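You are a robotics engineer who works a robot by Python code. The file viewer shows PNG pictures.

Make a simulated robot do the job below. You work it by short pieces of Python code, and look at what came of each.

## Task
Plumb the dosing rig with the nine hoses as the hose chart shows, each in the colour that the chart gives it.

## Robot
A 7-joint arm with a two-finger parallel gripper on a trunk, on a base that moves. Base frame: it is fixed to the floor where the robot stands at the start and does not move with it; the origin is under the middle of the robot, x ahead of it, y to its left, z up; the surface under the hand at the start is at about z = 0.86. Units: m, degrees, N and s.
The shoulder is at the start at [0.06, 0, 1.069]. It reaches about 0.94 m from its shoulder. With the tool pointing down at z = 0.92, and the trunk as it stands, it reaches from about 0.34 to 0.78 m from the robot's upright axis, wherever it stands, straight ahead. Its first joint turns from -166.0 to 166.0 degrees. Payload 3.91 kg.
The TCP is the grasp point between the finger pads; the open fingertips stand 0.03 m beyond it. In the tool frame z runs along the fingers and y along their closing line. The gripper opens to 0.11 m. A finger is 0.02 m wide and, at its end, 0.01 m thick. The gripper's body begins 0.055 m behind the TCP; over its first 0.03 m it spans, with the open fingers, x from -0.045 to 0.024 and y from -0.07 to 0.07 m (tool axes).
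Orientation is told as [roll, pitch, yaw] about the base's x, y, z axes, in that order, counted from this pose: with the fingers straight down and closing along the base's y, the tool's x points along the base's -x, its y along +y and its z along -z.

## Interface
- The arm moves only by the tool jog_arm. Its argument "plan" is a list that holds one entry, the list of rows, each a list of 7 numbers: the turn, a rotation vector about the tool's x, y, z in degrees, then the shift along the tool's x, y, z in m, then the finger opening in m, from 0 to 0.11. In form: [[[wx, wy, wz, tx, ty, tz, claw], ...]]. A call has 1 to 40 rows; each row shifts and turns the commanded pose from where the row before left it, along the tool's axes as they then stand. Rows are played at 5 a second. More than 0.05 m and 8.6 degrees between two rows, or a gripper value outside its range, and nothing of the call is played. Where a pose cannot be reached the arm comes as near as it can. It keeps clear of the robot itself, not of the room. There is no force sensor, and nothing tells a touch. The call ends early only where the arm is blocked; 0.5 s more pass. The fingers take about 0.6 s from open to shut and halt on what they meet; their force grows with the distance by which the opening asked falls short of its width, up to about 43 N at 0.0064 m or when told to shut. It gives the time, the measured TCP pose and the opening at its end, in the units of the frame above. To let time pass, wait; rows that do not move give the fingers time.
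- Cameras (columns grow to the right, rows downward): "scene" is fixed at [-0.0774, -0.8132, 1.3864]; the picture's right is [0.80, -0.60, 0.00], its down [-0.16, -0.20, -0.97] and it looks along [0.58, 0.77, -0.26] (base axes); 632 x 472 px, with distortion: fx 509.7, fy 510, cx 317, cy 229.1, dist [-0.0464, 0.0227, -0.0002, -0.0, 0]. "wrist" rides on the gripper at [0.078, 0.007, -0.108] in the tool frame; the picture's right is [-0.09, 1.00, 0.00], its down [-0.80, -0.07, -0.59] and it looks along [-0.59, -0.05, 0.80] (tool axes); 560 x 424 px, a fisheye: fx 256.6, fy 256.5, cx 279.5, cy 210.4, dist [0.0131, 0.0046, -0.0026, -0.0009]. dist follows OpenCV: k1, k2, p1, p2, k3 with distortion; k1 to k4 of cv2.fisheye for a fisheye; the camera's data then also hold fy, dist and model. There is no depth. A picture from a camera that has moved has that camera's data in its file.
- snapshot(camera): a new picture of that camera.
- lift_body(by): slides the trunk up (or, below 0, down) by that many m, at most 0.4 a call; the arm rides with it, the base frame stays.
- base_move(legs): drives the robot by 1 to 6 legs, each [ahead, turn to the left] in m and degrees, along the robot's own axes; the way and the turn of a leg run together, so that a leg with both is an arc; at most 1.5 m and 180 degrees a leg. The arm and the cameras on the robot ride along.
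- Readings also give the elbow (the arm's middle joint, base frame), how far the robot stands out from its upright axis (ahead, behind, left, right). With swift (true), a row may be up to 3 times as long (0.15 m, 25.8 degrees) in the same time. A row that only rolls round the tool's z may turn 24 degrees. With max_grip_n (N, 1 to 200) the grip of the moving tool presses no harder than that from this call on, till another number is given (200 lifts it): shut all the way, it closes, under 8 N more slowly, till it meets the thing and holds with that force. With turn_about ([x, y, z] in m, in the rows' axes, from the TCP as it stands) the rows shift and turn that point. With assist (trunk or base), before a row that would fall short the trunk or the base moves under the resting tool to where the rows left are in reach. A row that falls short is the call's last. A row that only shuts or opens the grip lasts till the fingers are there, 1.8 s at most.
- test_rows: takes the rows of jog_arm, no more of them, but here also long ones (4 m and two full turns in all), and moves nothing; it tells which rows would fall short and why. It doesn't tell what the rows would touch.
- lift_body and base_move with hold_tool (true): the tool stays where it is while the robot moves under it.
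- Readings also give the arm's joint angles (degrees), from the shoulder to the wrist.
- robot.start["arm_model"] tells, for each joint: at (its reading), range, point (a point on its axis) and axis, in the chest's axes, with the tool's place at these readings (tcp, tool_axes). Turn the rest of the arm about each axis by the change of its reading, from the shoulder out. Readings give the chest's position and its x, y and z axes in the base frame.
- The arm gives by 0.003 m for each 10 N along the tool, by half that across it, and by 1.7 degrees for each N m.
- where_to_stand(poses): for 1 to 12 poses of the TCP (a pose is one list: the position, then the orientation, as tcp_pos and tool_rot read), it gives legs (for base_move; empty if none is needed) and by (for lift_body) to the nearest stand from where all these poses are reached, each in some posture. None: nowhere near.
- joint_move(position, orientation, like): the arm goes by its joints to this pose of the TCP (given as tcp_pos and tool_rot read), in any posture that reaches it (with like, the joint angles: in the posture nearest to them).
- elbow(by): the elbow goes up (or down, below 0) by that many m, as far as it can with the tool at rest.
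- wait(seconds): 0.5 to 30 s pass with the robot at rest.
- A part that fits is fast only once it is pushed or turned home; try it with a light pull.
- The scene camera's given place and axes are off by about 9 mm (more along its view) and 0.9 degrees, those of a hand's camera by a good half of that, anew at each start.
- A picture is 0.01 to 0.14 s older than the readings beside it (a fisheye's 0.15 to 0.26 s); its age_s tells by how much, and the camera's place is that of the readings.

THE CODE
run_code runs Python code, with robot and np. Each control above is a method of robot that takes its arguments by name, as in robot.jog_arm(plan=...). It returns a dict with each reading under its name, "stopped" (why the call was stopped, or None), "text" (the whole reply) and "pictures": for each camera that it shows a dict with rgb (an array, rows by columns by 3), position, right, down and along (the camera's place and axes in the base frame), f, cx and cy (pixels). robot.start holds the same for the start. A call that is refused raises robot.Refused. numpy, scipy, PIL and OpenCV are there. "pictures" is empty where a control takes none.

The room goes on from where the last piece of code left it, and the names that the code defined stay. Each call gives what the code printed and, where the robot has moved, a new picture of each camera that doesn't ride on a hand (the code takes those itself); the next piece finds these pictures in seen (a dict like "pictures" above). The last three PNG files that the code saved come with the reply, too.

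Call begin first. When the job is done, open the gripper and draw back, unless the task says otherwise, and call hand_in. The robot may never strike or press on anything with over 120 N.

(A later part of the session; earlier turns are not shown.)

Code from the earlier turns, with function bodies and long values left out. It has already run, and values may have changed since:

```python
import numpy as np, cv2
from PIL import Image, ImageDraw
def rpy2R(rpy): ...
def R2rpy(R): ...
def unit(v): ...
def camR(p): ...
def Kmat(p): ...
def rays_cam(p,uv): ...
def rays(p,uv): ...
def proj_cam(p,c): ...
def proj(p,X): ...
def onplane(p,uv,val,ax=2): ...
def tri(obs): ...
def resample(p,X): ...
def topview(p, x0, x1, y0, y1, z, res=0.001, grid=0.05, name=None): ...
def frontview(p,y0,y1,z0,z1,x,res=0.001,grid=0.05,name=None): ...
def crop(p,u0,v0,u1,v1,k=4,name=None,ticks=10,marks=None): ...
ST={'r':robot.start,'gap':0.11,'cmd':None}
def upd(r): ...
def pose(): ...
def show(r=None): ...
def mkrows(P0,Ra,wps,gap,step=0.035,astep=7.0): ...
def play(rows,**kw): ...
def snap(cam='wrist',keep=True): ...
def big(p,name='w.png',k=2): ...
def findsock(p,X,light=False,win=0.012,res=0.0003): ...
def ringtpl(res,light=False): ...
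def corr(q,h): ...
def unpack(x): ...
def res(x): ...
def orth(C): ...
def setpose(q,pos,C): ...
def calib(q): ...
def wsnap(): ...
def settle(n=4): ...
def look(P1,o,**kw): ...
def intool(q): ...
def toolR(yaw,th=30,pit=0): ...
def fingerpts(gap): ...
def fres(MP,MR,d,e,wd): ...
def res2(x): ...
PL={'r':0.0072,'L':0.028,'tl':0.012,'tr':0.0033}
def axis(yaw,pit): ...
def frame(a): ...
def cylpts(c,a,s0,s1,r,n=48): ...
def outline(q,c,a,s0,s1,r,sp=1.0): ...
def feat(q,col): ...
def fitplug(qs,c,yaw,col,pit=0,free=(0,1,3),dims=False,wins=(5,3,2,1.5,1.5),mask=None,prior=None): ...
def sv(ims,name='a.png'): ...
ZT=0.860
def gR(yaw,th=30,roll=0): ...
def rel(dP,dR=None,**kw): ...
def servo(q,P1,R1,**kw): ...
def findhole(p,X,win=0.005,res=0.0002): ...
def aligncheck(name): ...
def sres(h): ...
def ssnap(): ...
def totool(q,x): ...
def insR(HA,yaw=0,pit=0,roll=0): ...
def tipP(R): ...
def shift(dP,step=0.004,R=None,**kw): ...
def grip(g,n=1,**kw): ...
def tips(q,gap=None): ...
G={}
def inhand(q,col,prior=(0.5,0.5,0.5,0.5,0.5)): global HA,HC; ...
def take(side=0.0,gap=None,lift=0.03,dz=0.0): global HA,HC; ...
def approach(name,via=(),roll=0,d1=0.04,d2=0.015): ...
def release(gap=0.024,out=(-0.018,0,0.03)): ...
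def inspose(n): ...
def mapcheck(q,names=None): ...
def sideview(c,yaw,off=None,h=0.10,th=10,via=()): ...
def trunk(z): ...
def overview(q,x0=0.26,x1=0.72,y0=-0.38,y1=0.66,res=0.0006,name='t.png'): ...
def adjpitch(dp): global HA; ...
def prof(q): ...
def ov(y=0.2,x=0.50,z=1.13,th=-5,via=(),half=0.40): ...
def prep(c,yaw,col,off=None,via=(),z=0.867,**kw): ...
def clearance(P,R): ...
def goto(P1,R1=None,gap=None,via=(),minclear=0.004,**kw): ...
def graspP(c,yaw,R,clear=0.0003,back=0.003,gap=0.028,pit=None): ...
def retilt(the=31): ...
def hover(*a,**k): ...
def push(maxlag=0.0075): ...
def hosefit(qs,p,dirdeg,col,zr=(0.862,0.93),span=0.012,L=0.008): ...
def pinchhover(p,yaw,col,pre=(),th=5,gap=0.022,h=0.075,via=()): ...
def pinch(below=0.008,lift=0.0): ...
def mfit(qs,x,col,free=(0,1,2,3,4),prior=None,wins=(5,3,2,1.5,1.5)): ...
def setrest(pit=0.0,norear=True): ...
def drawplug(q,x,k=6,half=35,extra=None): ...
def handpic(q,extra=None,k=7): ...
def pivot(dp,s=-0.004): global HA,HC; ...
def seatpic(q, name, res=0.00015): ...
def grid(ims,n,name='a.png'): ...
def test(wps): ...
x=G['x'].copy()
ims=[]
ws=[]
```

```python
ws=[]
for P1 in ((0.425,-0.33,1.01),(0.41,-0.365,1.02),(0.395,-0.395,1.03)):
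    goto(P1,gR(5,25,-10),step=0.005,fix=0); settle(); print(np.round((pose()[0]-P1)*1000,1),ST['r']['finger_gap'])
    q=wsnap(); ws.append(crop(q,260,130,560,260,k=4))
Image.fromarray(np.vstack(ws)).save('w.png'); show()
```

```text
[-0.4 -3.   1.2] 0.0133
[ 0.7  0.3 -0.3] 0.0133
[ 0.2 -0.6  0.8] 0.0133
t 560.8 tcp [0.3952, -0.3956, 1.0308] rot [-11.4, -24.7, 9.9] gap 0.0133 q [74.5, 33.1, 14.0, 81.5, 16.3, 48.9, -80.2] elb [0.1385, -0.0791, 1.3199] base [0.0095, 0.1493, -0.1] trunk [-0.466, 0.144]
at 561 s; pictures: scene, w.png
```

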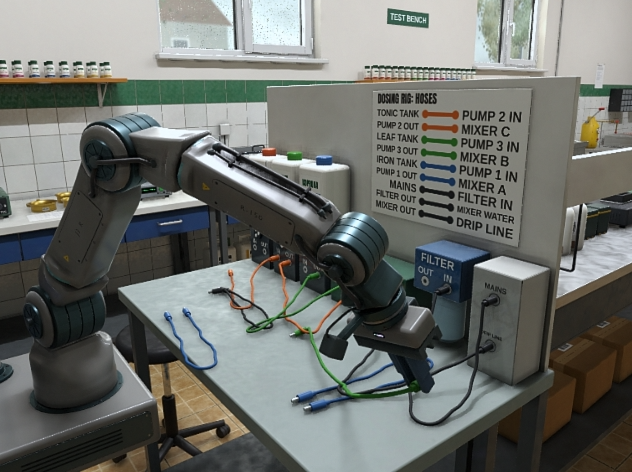

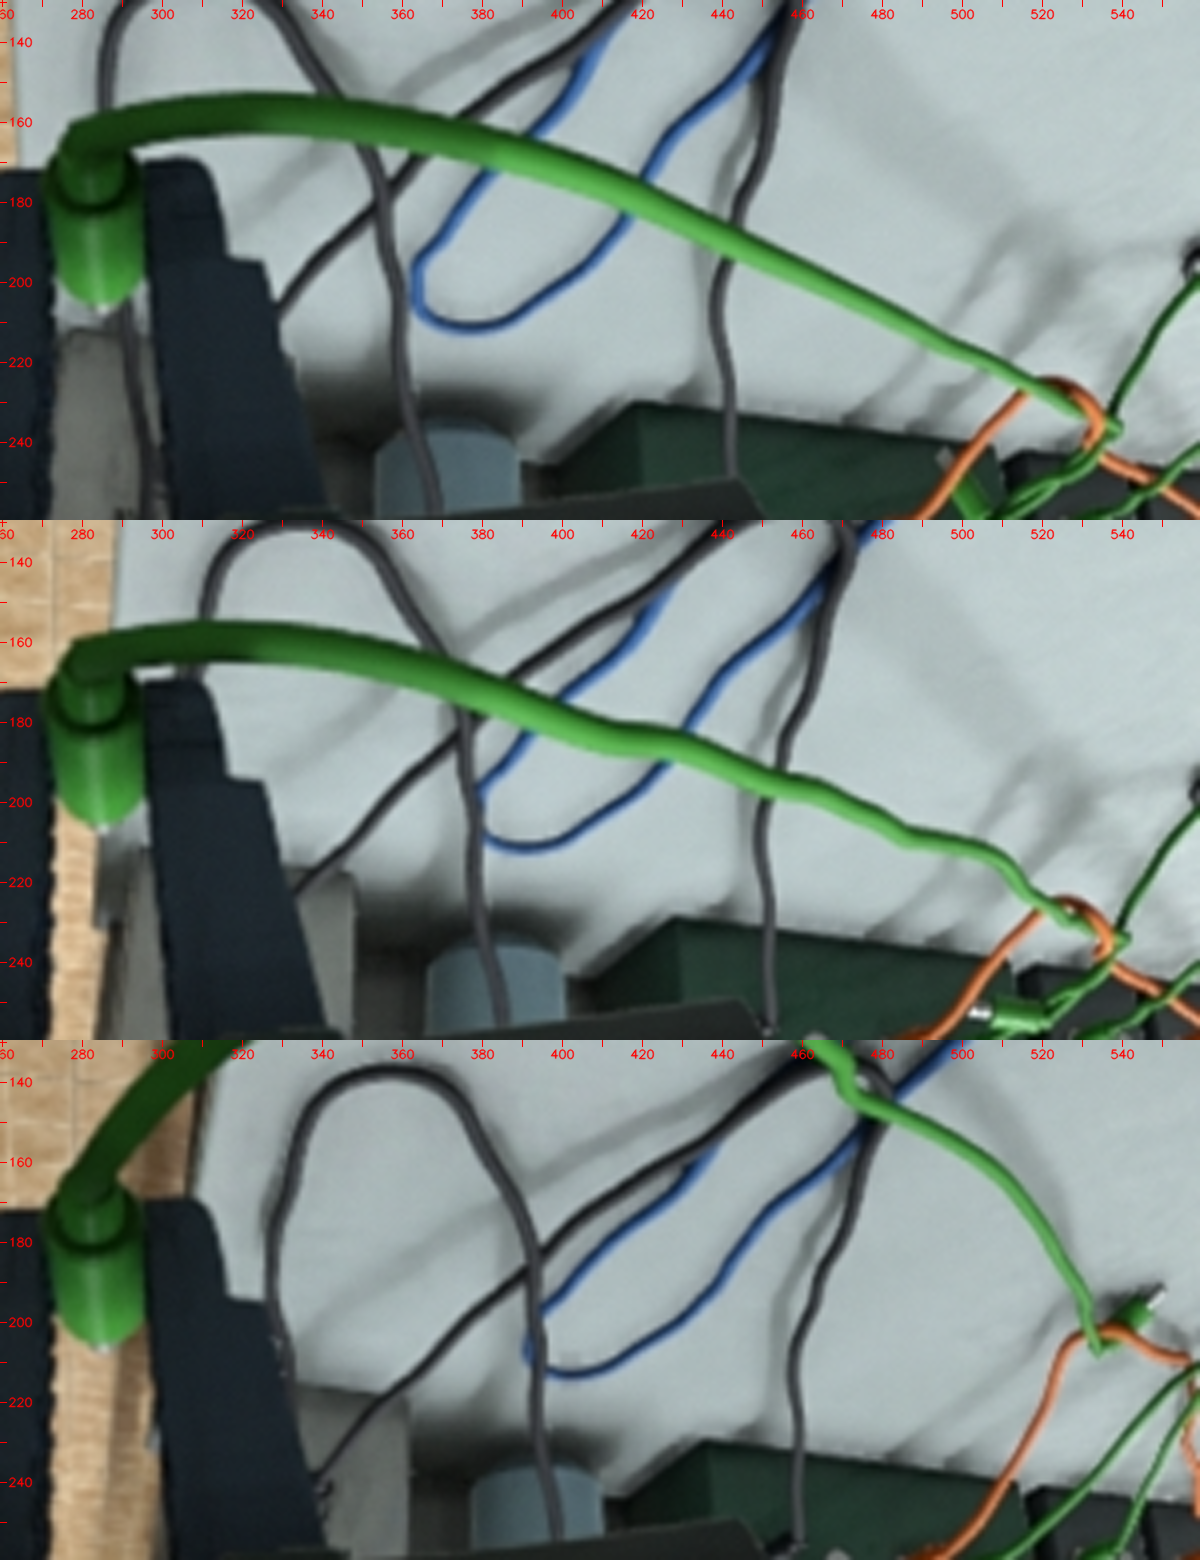

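```python
goto((0.40,-0.32,1.22),gR(0,28),step=0.02,fix=0); trunk(1.12)
ims=[crop(ssnap(),200,200,440,420,k=2)]
for P1 in ((0.40,-0.28,1.36),(0.40,-0.22,1.46)):
    goto(P1,gR(0,30),step=0.01,fix=0); settle(); ims.append(crop(ssnap(),200,200,440,420,k=2))
sv(ims,'s.png'); show()
```

```text
t 577.7 tcp [0.3971, -0.2176, 1.4604] rot [0.0, -30.4, 0.2] gap 0.0133 q [68.5, 12.5, 14.6, 57.4, 21.3, 92.0, -50.7] elb [0.1146, 0.0431, 1.4824] base [0.0095, 0.1493, -0.1] trunk [-0.564, 0.046]
at 579 s; pictures: scene, s.png
```

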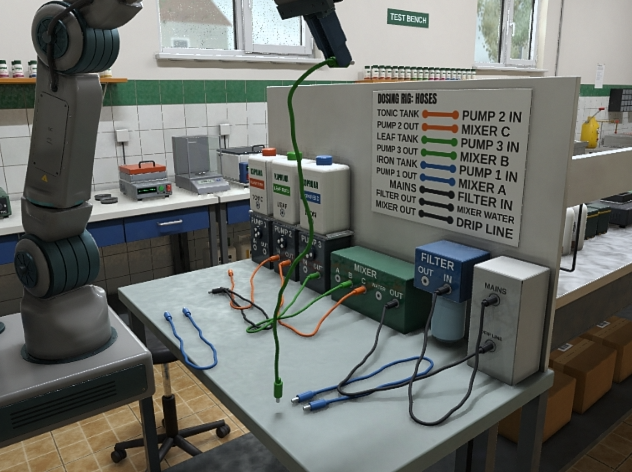

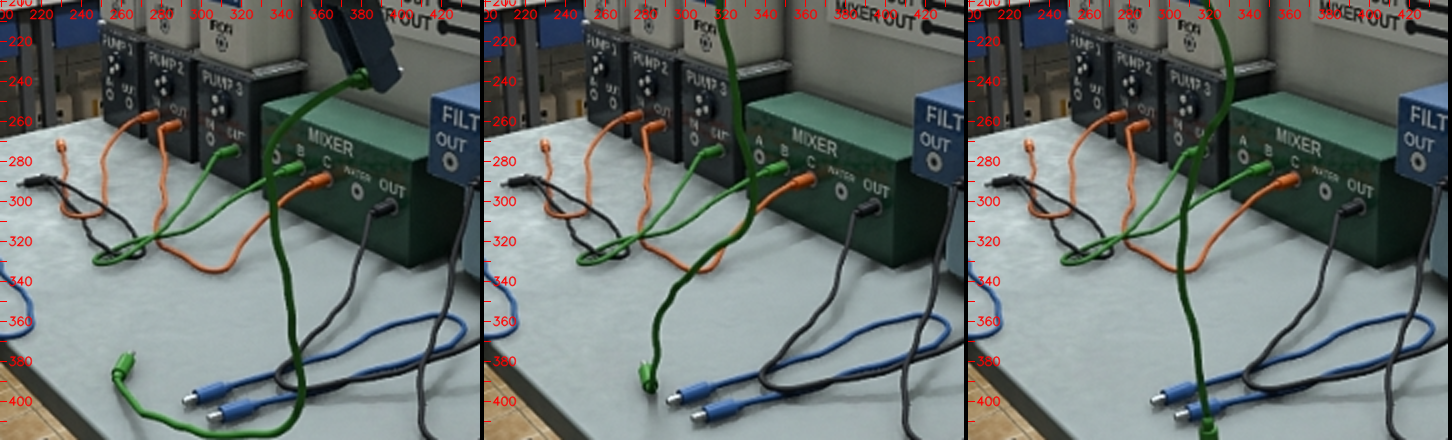

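```python
s=ssnap(); print(onplane(s,(278,401),-0.217,1),onplane(s,(278,401),-0.19,1))
goto((0.51,-0.03,1.49),gR(0,35),step=0.015,fix=0); upd(robot.wait(seconds=2)); s1=ssnap()
goto((0.47,0.03,1.38),gR(0,33),step=0.012,fix=0); settle(); s2=ssnap()
goto((0.48,0.18,1.20),gR(0,30),step=0.015,fix=0); settle(); s3=ssnap()
sv([crop(s,160,200,420,420,k=2) for s in (s1,s2,s3)],'s.png'); show()
```

```text
[[ 0.2873 -0.217   0.9324]] [[ 0.3041 -0.19    0.9115]]
t 598.5 tcp [0.4792, 0.181, 1.1992] rot [-0.2, -30.0, -0.1] gap 0.0133 q [49.5, -13.6, 47.9, 125.2, 17.2, 34.8, -11.3] elb [0.046, 0.2166, 1.4902] base [0.0095, 0.1493, -0.1] trunk [-0.564, 0.046]
at 598 s; pictures: scene, s.png
```

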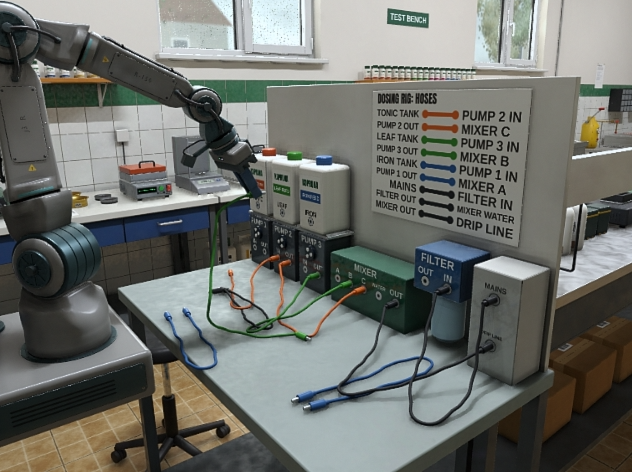

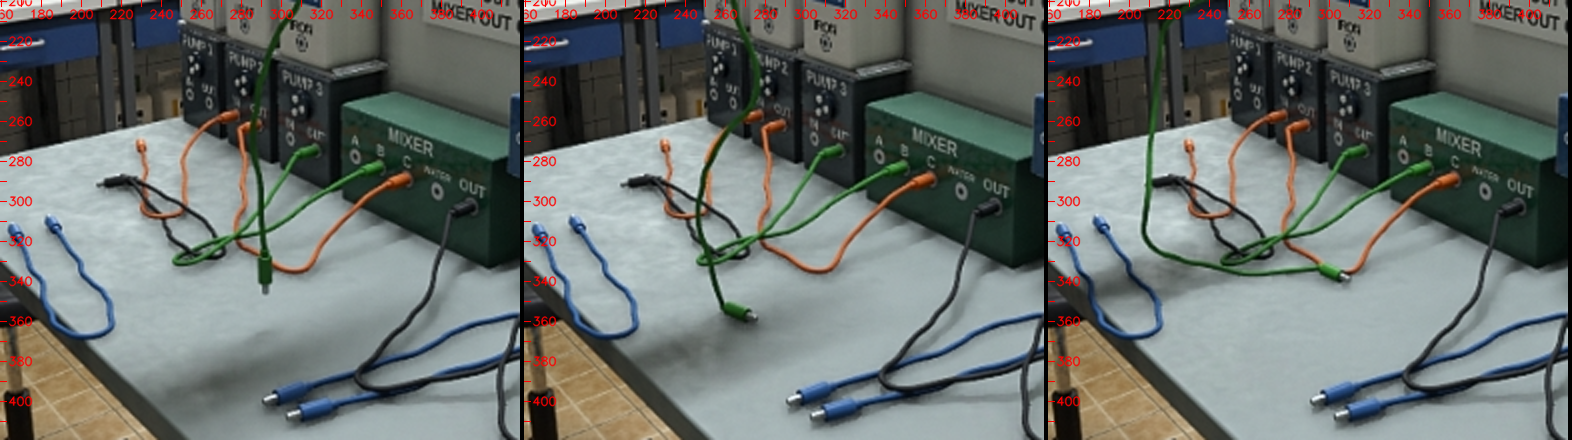

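```python
trunk(0.90)
goto((0.50,0.28,1.06),gR(0,30),step=0.02,fix=0)
approach('P3IN',via=[((0.635,0.303,0.985),gR(0,30))],d1=0.035,d2=0.022)
crop(ssnap(),140,220,440,420,k=4,name='s.png');
```

```text
P3IN hole-map [0.  1.  0.4] score 0.97 hole-tip [32.9 -0.4  1. ] axis yaw 0.1 pitch -0.1
P3IN hole-map [0.  0.6 0.6] score 0.94 hole-tip [22.3  0.1  0.1] axis yaw -0.0 pitch 0.2
t 609.7 tcp [0.6518, 0.3032, 0.939] rot [0.3, -30.1, -0.3] gap 0.0133 q [121.7, -32.3, 122.6, 94.8, 34.0, 39.2, -9.0] elb [0.2095, 0.3209, 1.2132] base [0.0095, 0.1493, -0.1] trunk [-0.346, 0.264]  
in hand change mm [-0.1  0.   0.9] pitch 3.0 0.35 [19]
at 610 s; pictures: scene, b.png, s.png
```

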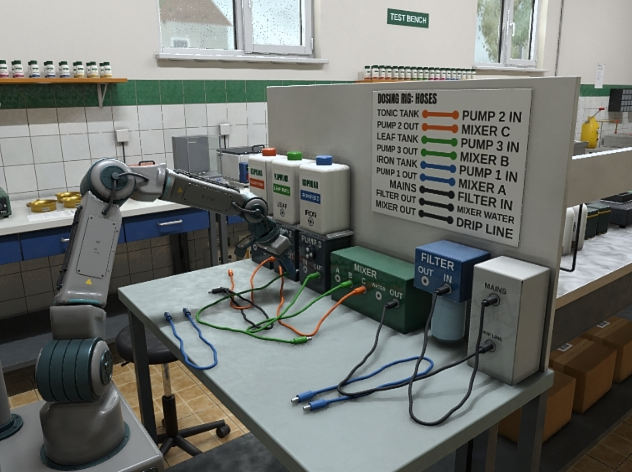

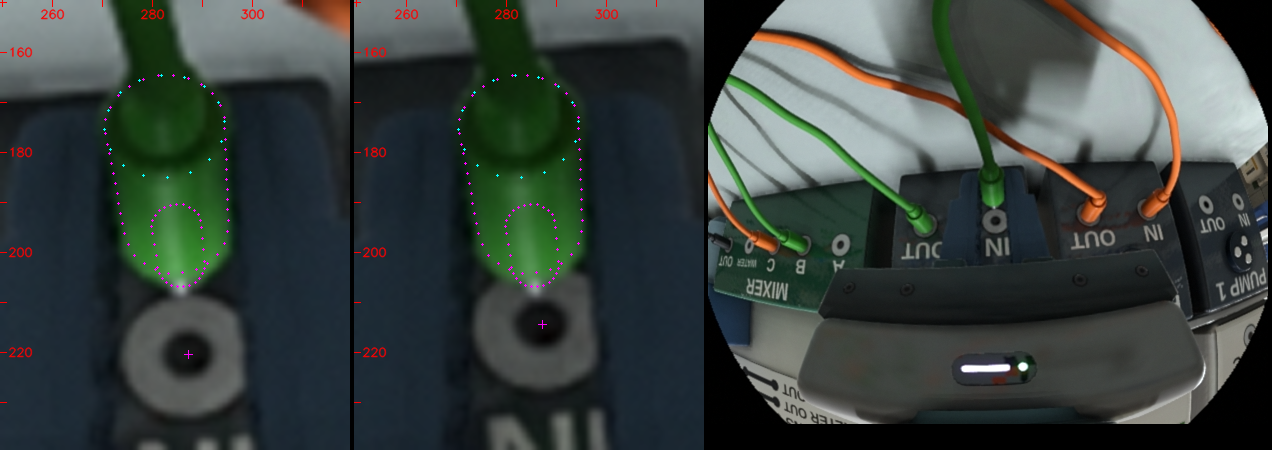

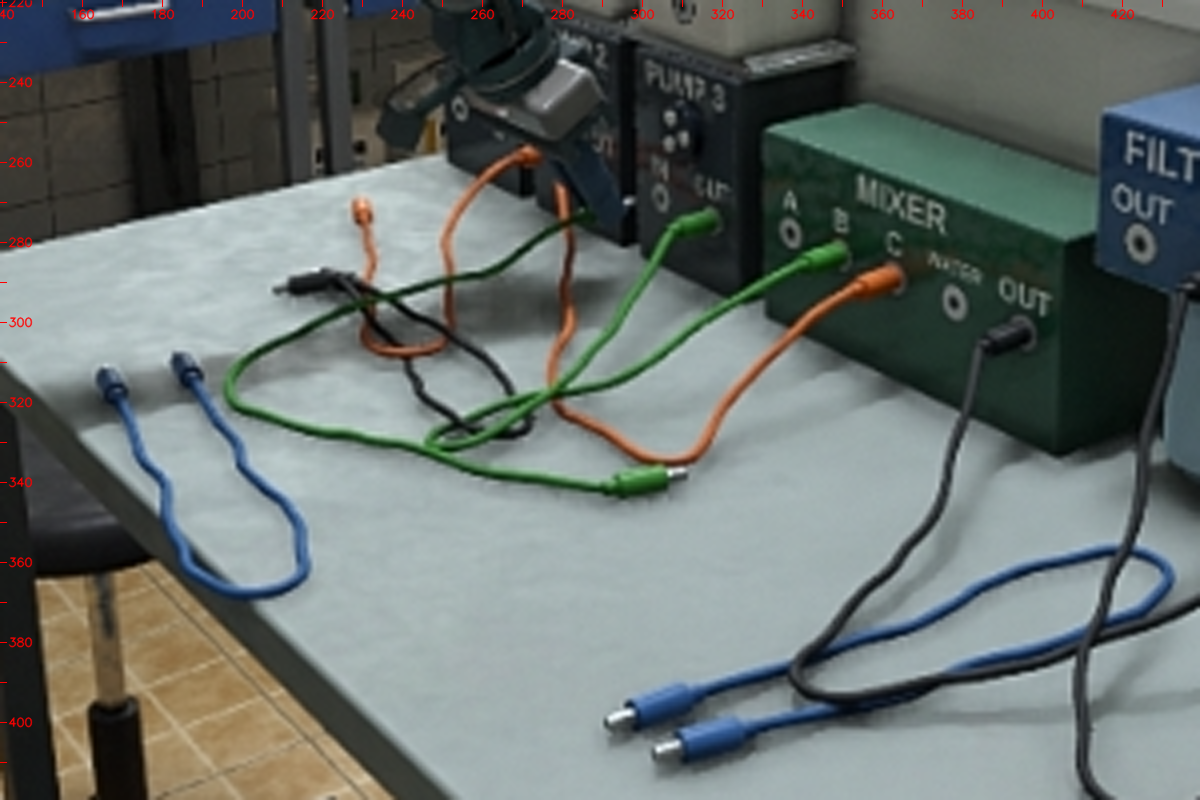

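```python
G['d'][2]-=0.0008
if push():
    release(); goto((0.58,0.30,1.08),gR(0,20),fix=0)
    r=upd(robot.joint_move(position=[0.52,0.27,1.11],orientation=[0,0,0],like=[0,15,15,80,0,85,10])); show()
    ST['gap']=0.11; qo=ov(0.27,z=1.11,th=-3,x=0.50)
```

```text
cmd 5.0 depth 4.4 lag [0.6 0.  0.7] [0.2, -29.7, -0.2] 0.0133 
 cmd 16.5 depth 13.0 lag [ 3.5 -0.8  0.6] [0.3, -29.3, -0.3] 0.0133 
 cmd 18.5 depth 13.7 lag [4.8 0.6 0.7] [0.3, -29.3, -0.3] 0.0133 
 cmd 20.5 depth 13.8 lag [6.7 0.6 0.5] [0.3, -29.1, -0.2] 0.0133 
 cmd 11.8 depth 13.3 lag [-1.5  0.6  1.1] [0.4, -30.0, -0.2] 0.0133 
 cmd 13.8 depth 13.4 lag [0.4 0.6 1. ] [0.3, -30.0, -0.3] 0.0133 
HOME
seated: centre off mm [3.3 0.4 0. ] 0.42 [67]
t 628.1 tcp [0.52, 0.2699, 1.1108] rot [0.1, 0.0, -0.1] gap 0.0242 q [-6.4, 13.1, 11.1, 74.6, -2.5, 92.6, 17.1] elb [0.1862, 0.1692, 1.2624] base [0.0095, 0.1493, -0.1] trunk [-0.346, 0.264]
at 629 s; pictures: scene, c.png, t.png
```

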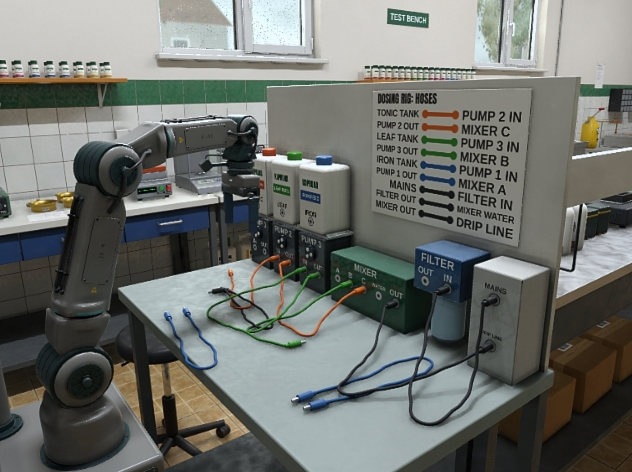

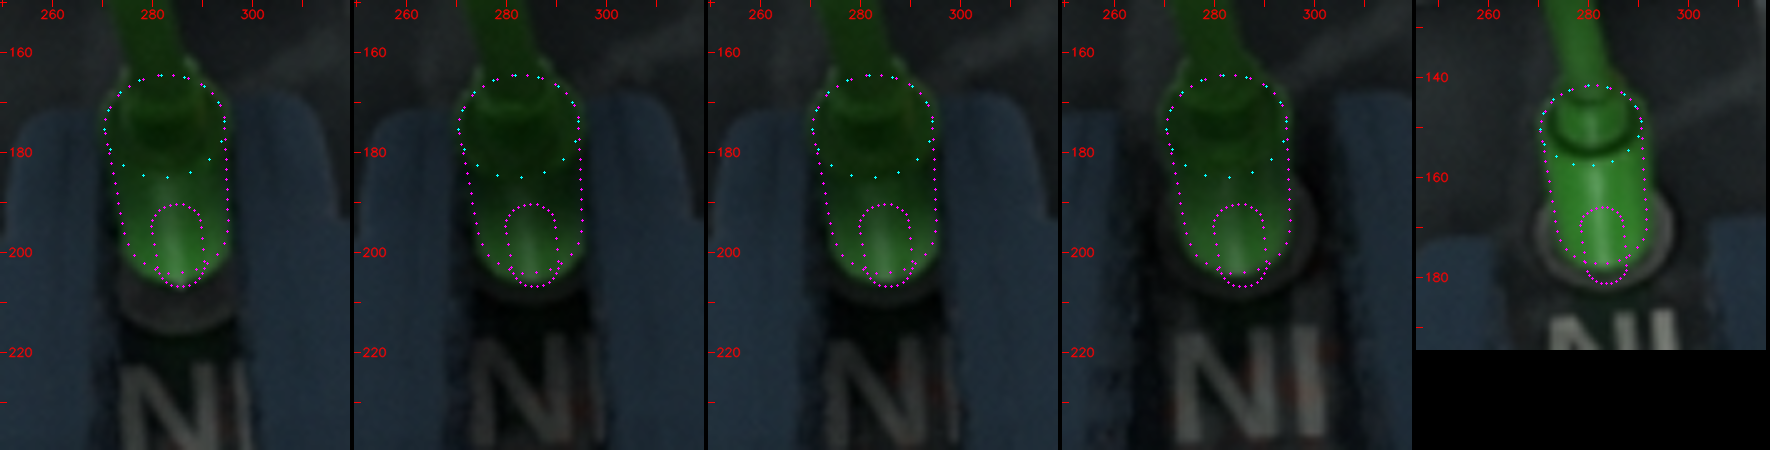

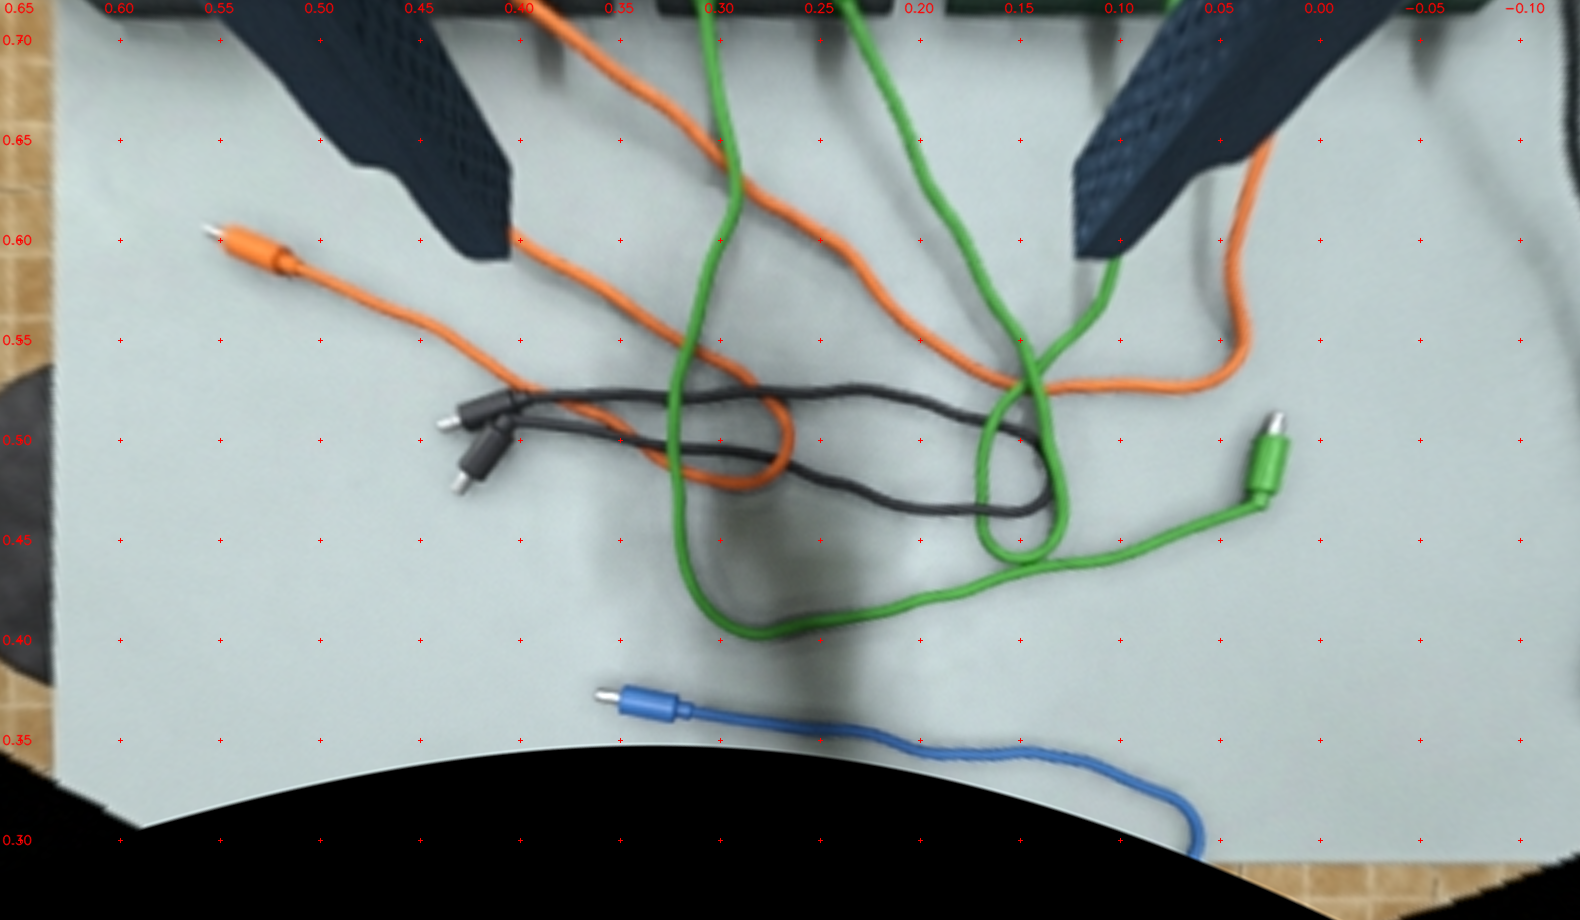

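```python
ST['gap']=0.026; G['norear']=True
prep((0.487,0.025),-12,'g',off=-45)
setrest(0)
```

```text
multi [  0.4858   0.0284   0.8685 -13.8073  -4.0068] 0.19 [81, 64, 60]
last  [  0.4857   0.0281   0.8685 -12.8098  -4.0068] 0.31 [61]
t 636.1 tcp [0.4733, 0.0308, 0.9088] rot [0.1, -30.1, -13.9] gap 0.026 q [8.2, -1.5, -8.4, 131.2, 3.8, 20.3, -6.1] elb [0.093, 0.1391, 1.2801] base [0.0095, 0.1493, -0.1] trunk [-0.346, 0.264]  
[  0.4864   0.0278   0.867  -13.1933   0.    ] 0.11 [83]
[  0.4868   0.0284   0.867  -12.8926   0.    ] 0.14 [70]
[  0.4872   0.0277   0.867  -12.6367   0.    ] 0.22 [67]
at 636 s; pictures: scene, t.png, a.png, d.png
```

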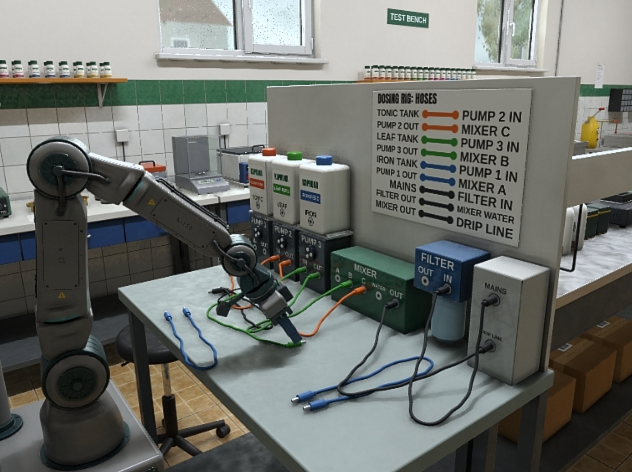

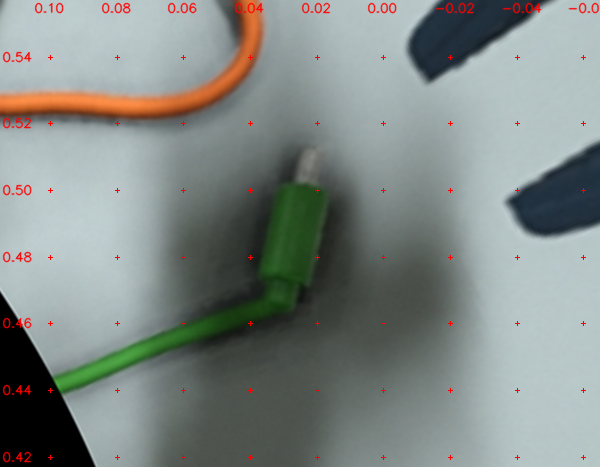

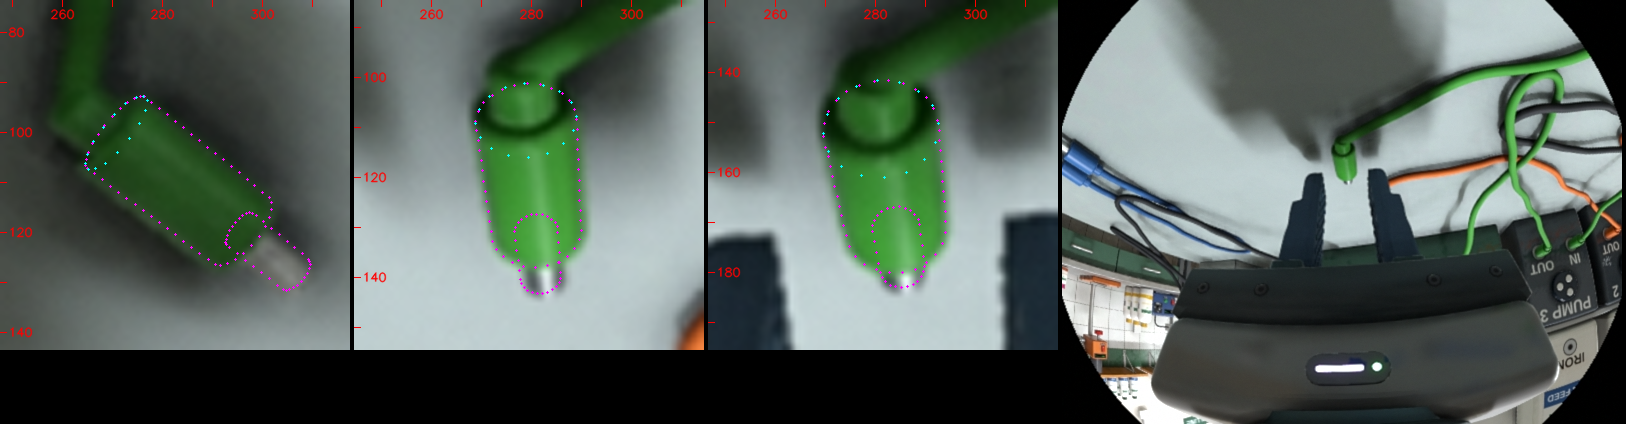

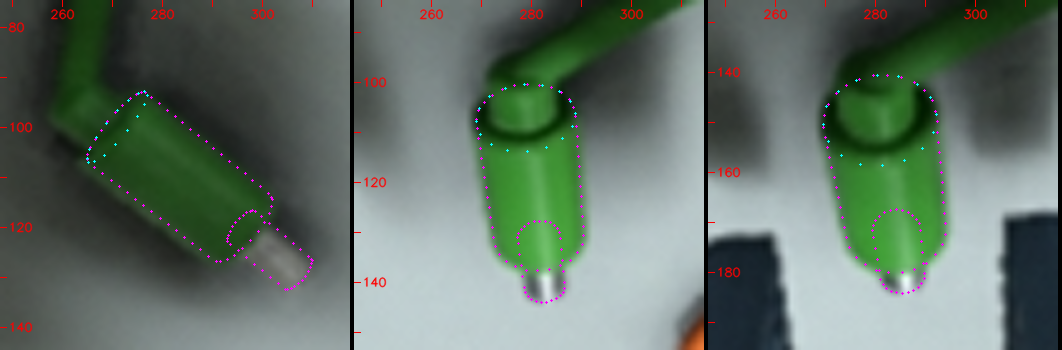

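```python
take()
goto((0.58,0.36,1.14),gR(0,30),via=[((0.52,0.10,1.10),gR(-10,30))],step=0.025,fix=0)
trunk(0.95)
approach('LEAF',d2=0.022)
```

```text
down: off by [-0.7  1.8  0. ]
x3 [  0.4882   0.0284   0.867  -12.182    0.    ] 0.23 [61]
in tool [-0.0013 -0.0007  0.0289] [-0.8658  0.0102  0.5004]
t 640.0 tcp [0.4733, 0.0304, 0.9199] rot [0.0, -30.1, -12.4] gap 0.0133 q [8.3, -2.4, -8.6, 130.1, 5.4, 22.4, -9.2] elb [0.0876, 0.1406, 1.2839] base [0.0095, 0.1493, -0.1] trunk [-0.346, 0.264]  
in hand change mm [ 0.3  0.  -0.3] pitch -0.9 0.24 [19]
LEAF hole-map [0.  0.2 0. ] score 0.98 hole-tip [40.8  1.3  0.8] axis yaw 0.2 pitch -0.2
LEAF hole-map [0.  0.8 0.4] score 0.98 hole-tip [21.2 -0.2  0.3] axis yaw 0.3 pitch -0.1
t 649.3 tcp [0.6522, 0.4141, 1.0833] rot [0.0, -29.9, 0.3] gap 0.0133 q [-18.1, 26.4, 16.4, 72.9, -26.3, 57.7, 40.5] elb [0.252, 0.2211, 1.2749] base [0.0095, 0.1493, -0.1] trunk [-0.395, 0.215]  
in hand change mm [0. 0. 0.] pitch 0.1 0.19 [19]
at 649 s; pictures: scene, a.png, b.png
```

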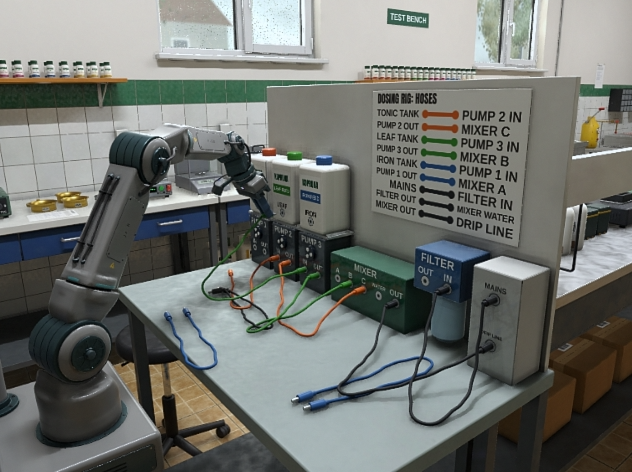

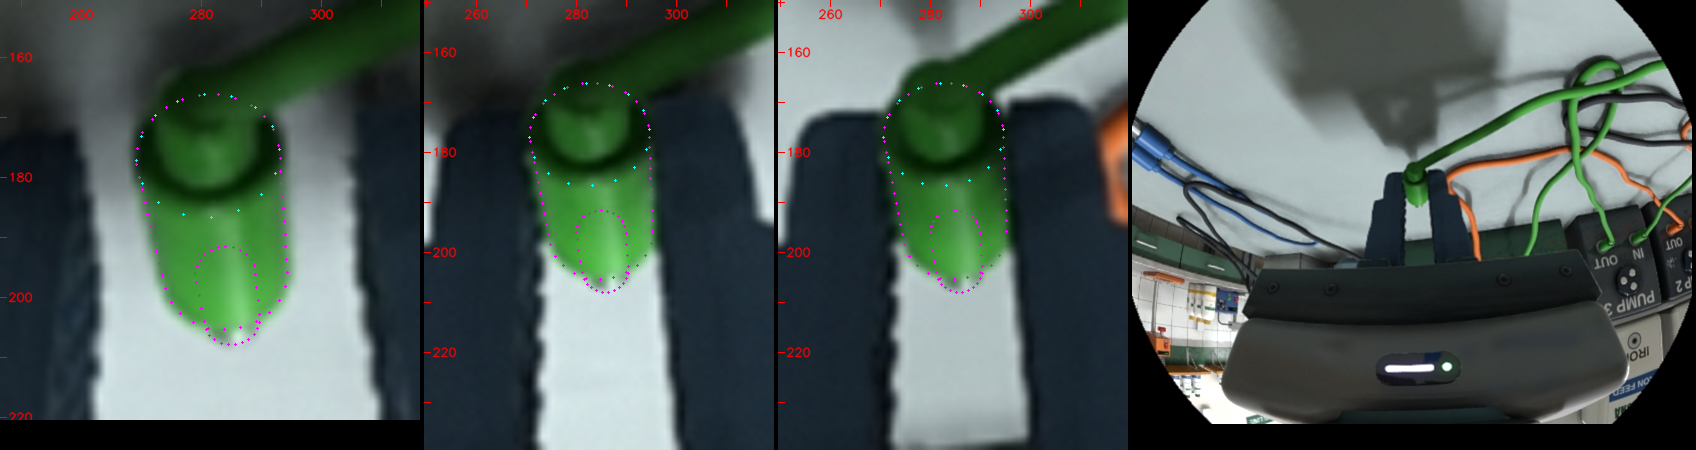

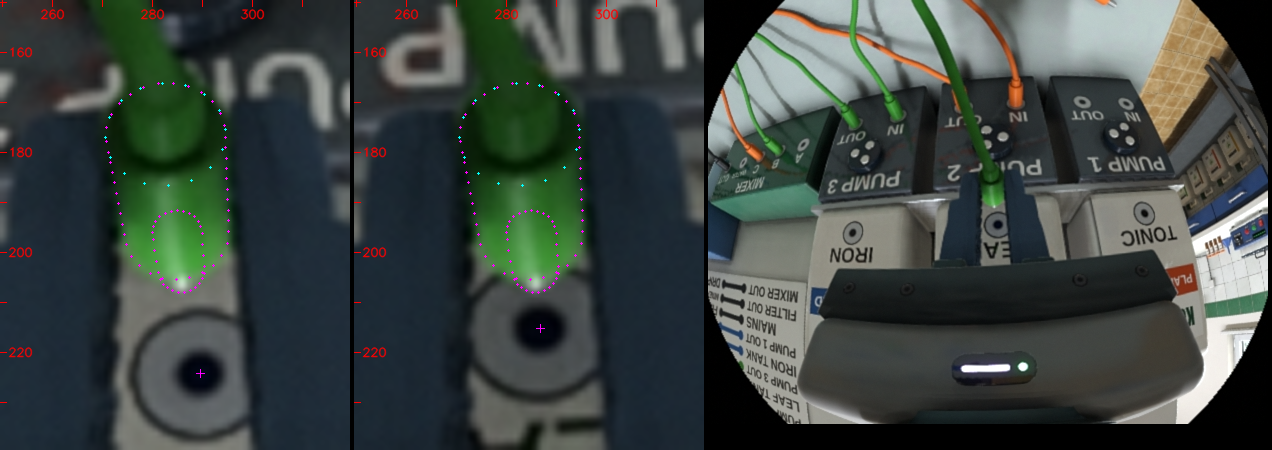

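```python
if push():
    release(); goto((0.60,0.40,1.17),gR(0,25),fix=0); goto((0.47,0.33,1.17),gR(0,0),fix=0)
    ST['gap']=0.11; qo=ov(0.32,z=1.12,th=-5,x=0.46)
```

```text
cmd 5.0 depth 4.9 lag [ 0.1 -0.7 -0.7] [-0.1, -30.1, 0.1] 0.0133 
 cmd 16.5 depth 12.9 lag [ 3.6 -0.3  0.6] [-0.1, -29.5, 0.0] 0.0133 
 cmd 18.5 depth 13.8 lag [ 4.7  0.4 -0.1] [-0.1, -29.6, 0.0] 0.0133 
 cmd 20.5 depth 13.8 lag [ 6.7  0.3 -0.2] [-0.2, -29.4, 0.0] 0.0133 
 cmd 11.8 depth 13.4 lag [-1.6  0.5  0.4] [0.0, -30.3, -0.2] 0.0133 
 cmd 13.8 depth 13.5 lag [0.3 0.4 0.3] [0.0, -30.2, 0.1] 0.0133 
HOME
seated: centre off mm [4.7 0.7 0. ] 0.25 [64]
at 664 s; pictures: scene, c.png, t.png
```

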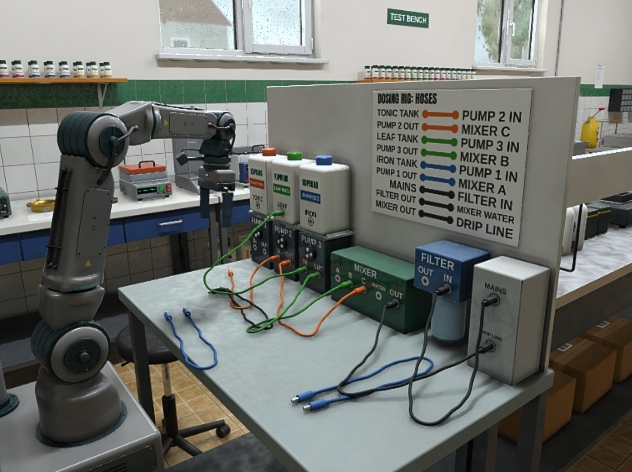

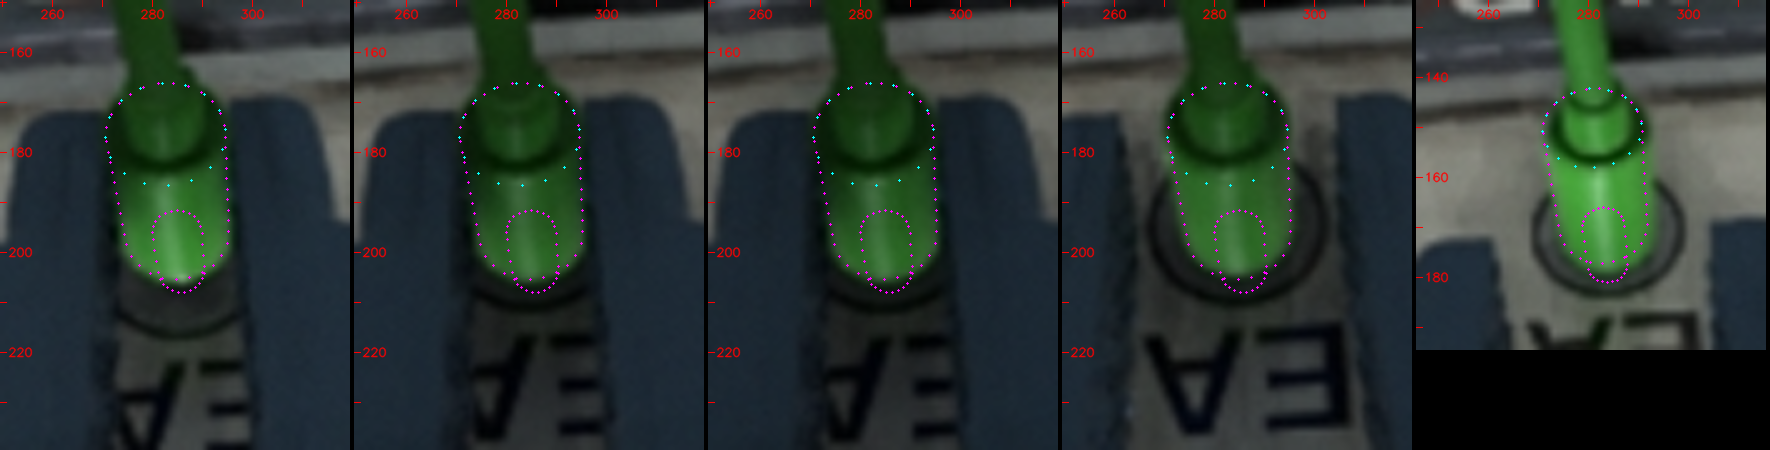

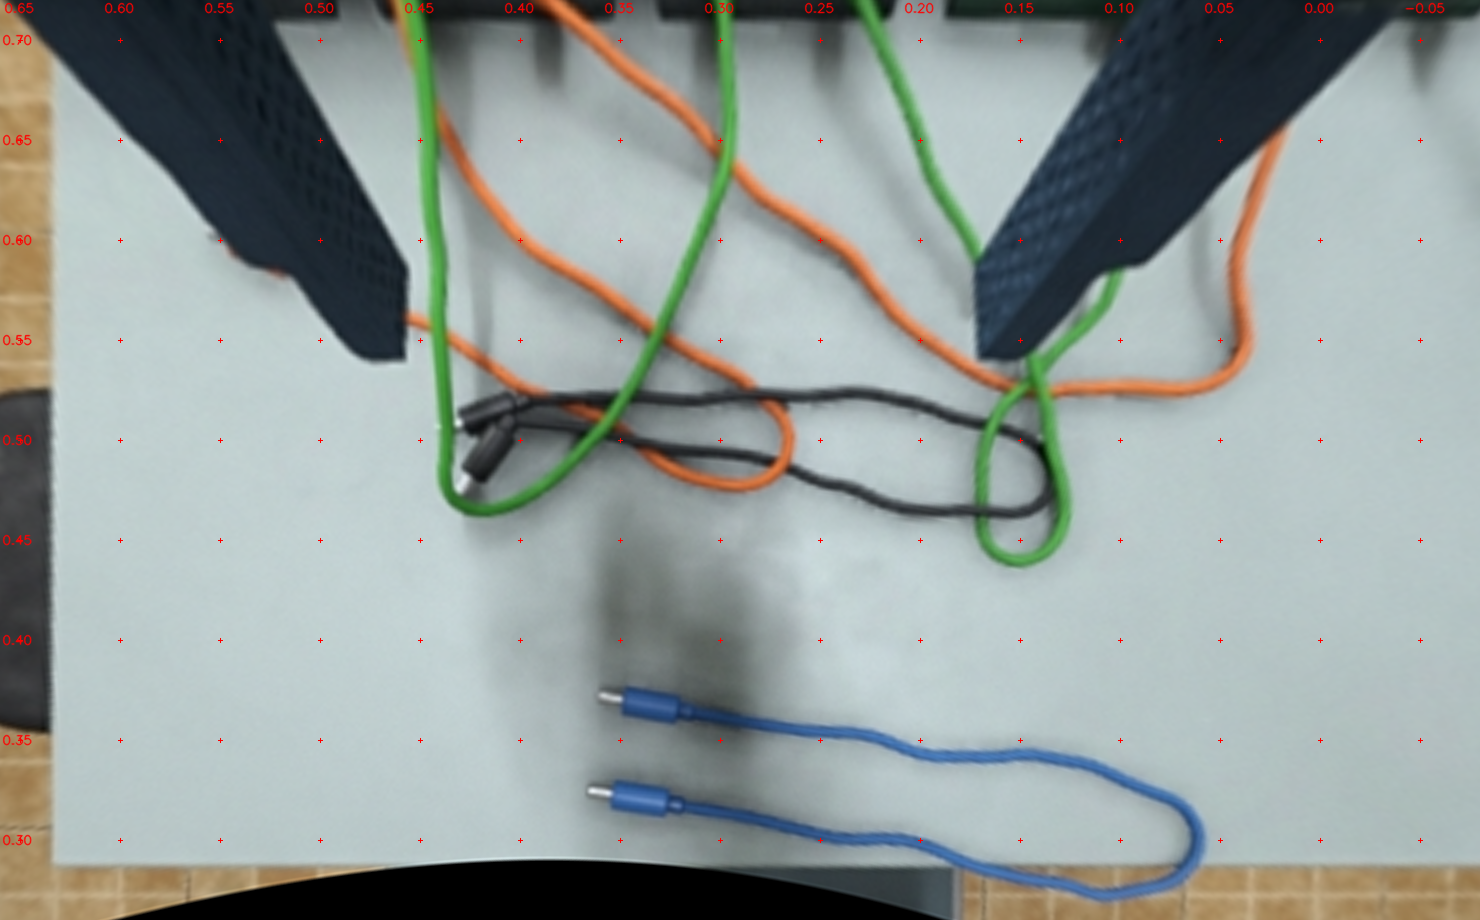

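```python
src21=r'''
def fliphover(c,yaw,col,tyaw,via=(),h=0.05,th=0):
    ST['gap']=0.026; R=gR(tyaw,th)
    goto(np.array([c[0],c[1],ZT+h])-R[:,2]*0.03,R,via=via,fix=0); settle(); q=wsnap(); G['norear']=False
    x=np.array([c[0],c[1],0.867,yaw,0,PL['r'],PL['L']])
    x,e,n=mfit([q],x,col,free=(0,1,3),wins=(8,5,3,2,1.5)); print(x[:5],round(e,2),n); show()
    G.update(x=x,q=q,col=col,R=gR(tyaw+x[3]-yaw,th)); sv([drawplug(q,x),q['rgb']])
def fliptake():
    x,q,R=G['x'],G['q'],G['R']; Pg=np.array([x[0],x[1],ZT+0.002-(fingerpts(0.026)@R.T)[:,2].min()])-R[:,2]*[0.026,0.026,0]
    servo(q,Pg+[0,0,0.018],R,step=0.02); rel([0,0,-0.018],step=0.007); settle(); qq=wsnap(); print('off',np.round((qq['Pt']-Pg)*1000,1))
    grip(0.0); settle(); show(); sv([qq['rgb'],wsnap()['rgb']])
'''
open('h21.py','w').write(src21); exec(src21)
ST['gap']=0.026; trunk(1.0)
fliphover((0.595,0.535),65,'o',-115,via=[((0.48,0.53,1.12),gR(-60,0)),((0.52,0.56,1.02),gR(-115,0))])
```

```text
[ 0.5938  0.532   0.867  66.1942  0.    ] 0.15 [88]
t 671.1 tcp [0.5947, 0.5354, 0.9414] rot [0.0, 0.0, -115.0] gap 0.0255 q [-34.9, 48.9, 2.6, 60.0, -2.1, 71.1, 152.3] elb [0.321, 0.3283, 1.2211] base [0.0095, 0.1493, -0.1] trunk [-0.446, 0.164]
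at 671 s; pictures: scene, a.png
```

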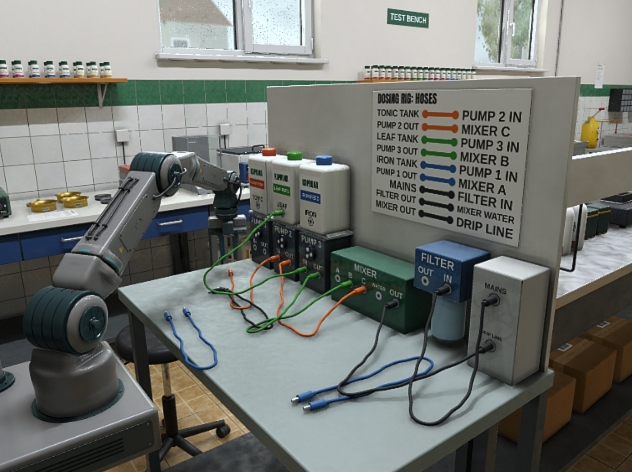

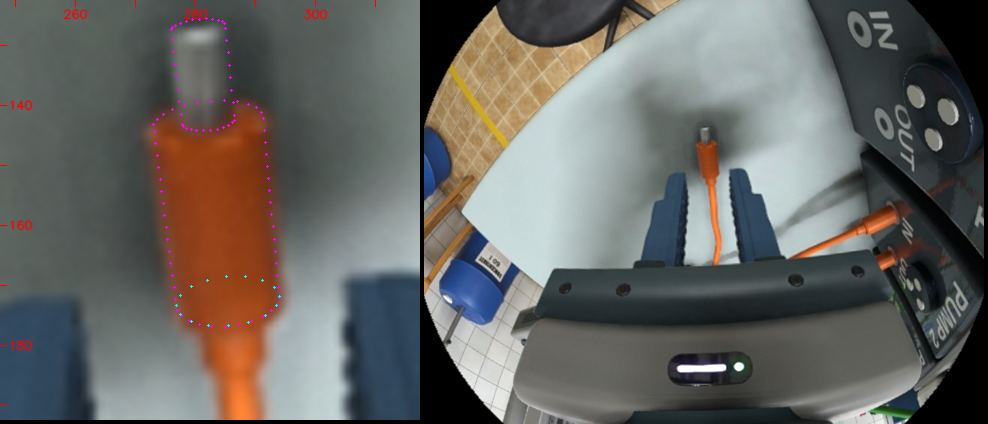

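```python
fliptake(); rel([0,0,0.02]); ims=[]
for P1,yw in (((0.54,0.62,0.915),-105),((0.46,0.68,0.915),-95)):
    goto(P1,gR(yw,0),step=0.01,fix=0); settle(); ims.append(wsnap()['rgb'])
show(); sv(ims,'w.png'); crop(ssnap(),140,220,380,380,k=4,name='s.png');
```

```text
off [ 1.2  0.5 -0.5]
t 674.9 tcp [0.595, 0.532, 0.8906] rot [0.0, -0.1, -113.9] gap 0.0135 q [-34.8, 51.2, 2.4, 63.9, -2.1, 65.0, 151.0] elb [0.3282, 0.3336, 1.2089] base [0.0095, 0.1493, -0.1] trunk [-0.446, 0.164]  
t 683.2 tcp [0.4588, 0.681, 0.9148] rot [0.0, 0.0, -95.0] gap 0.0135 q [-50.2, 51.4, 7.3, 59.6, -6.1, 69.3, 151.8] elb [0.2665, 0.397, 1.207] base [0.0095, 0.1493, -0.1] trunk [-0.446, 0.164]
at 683 s; pictures: scene, a.png, w.png, s.png
```

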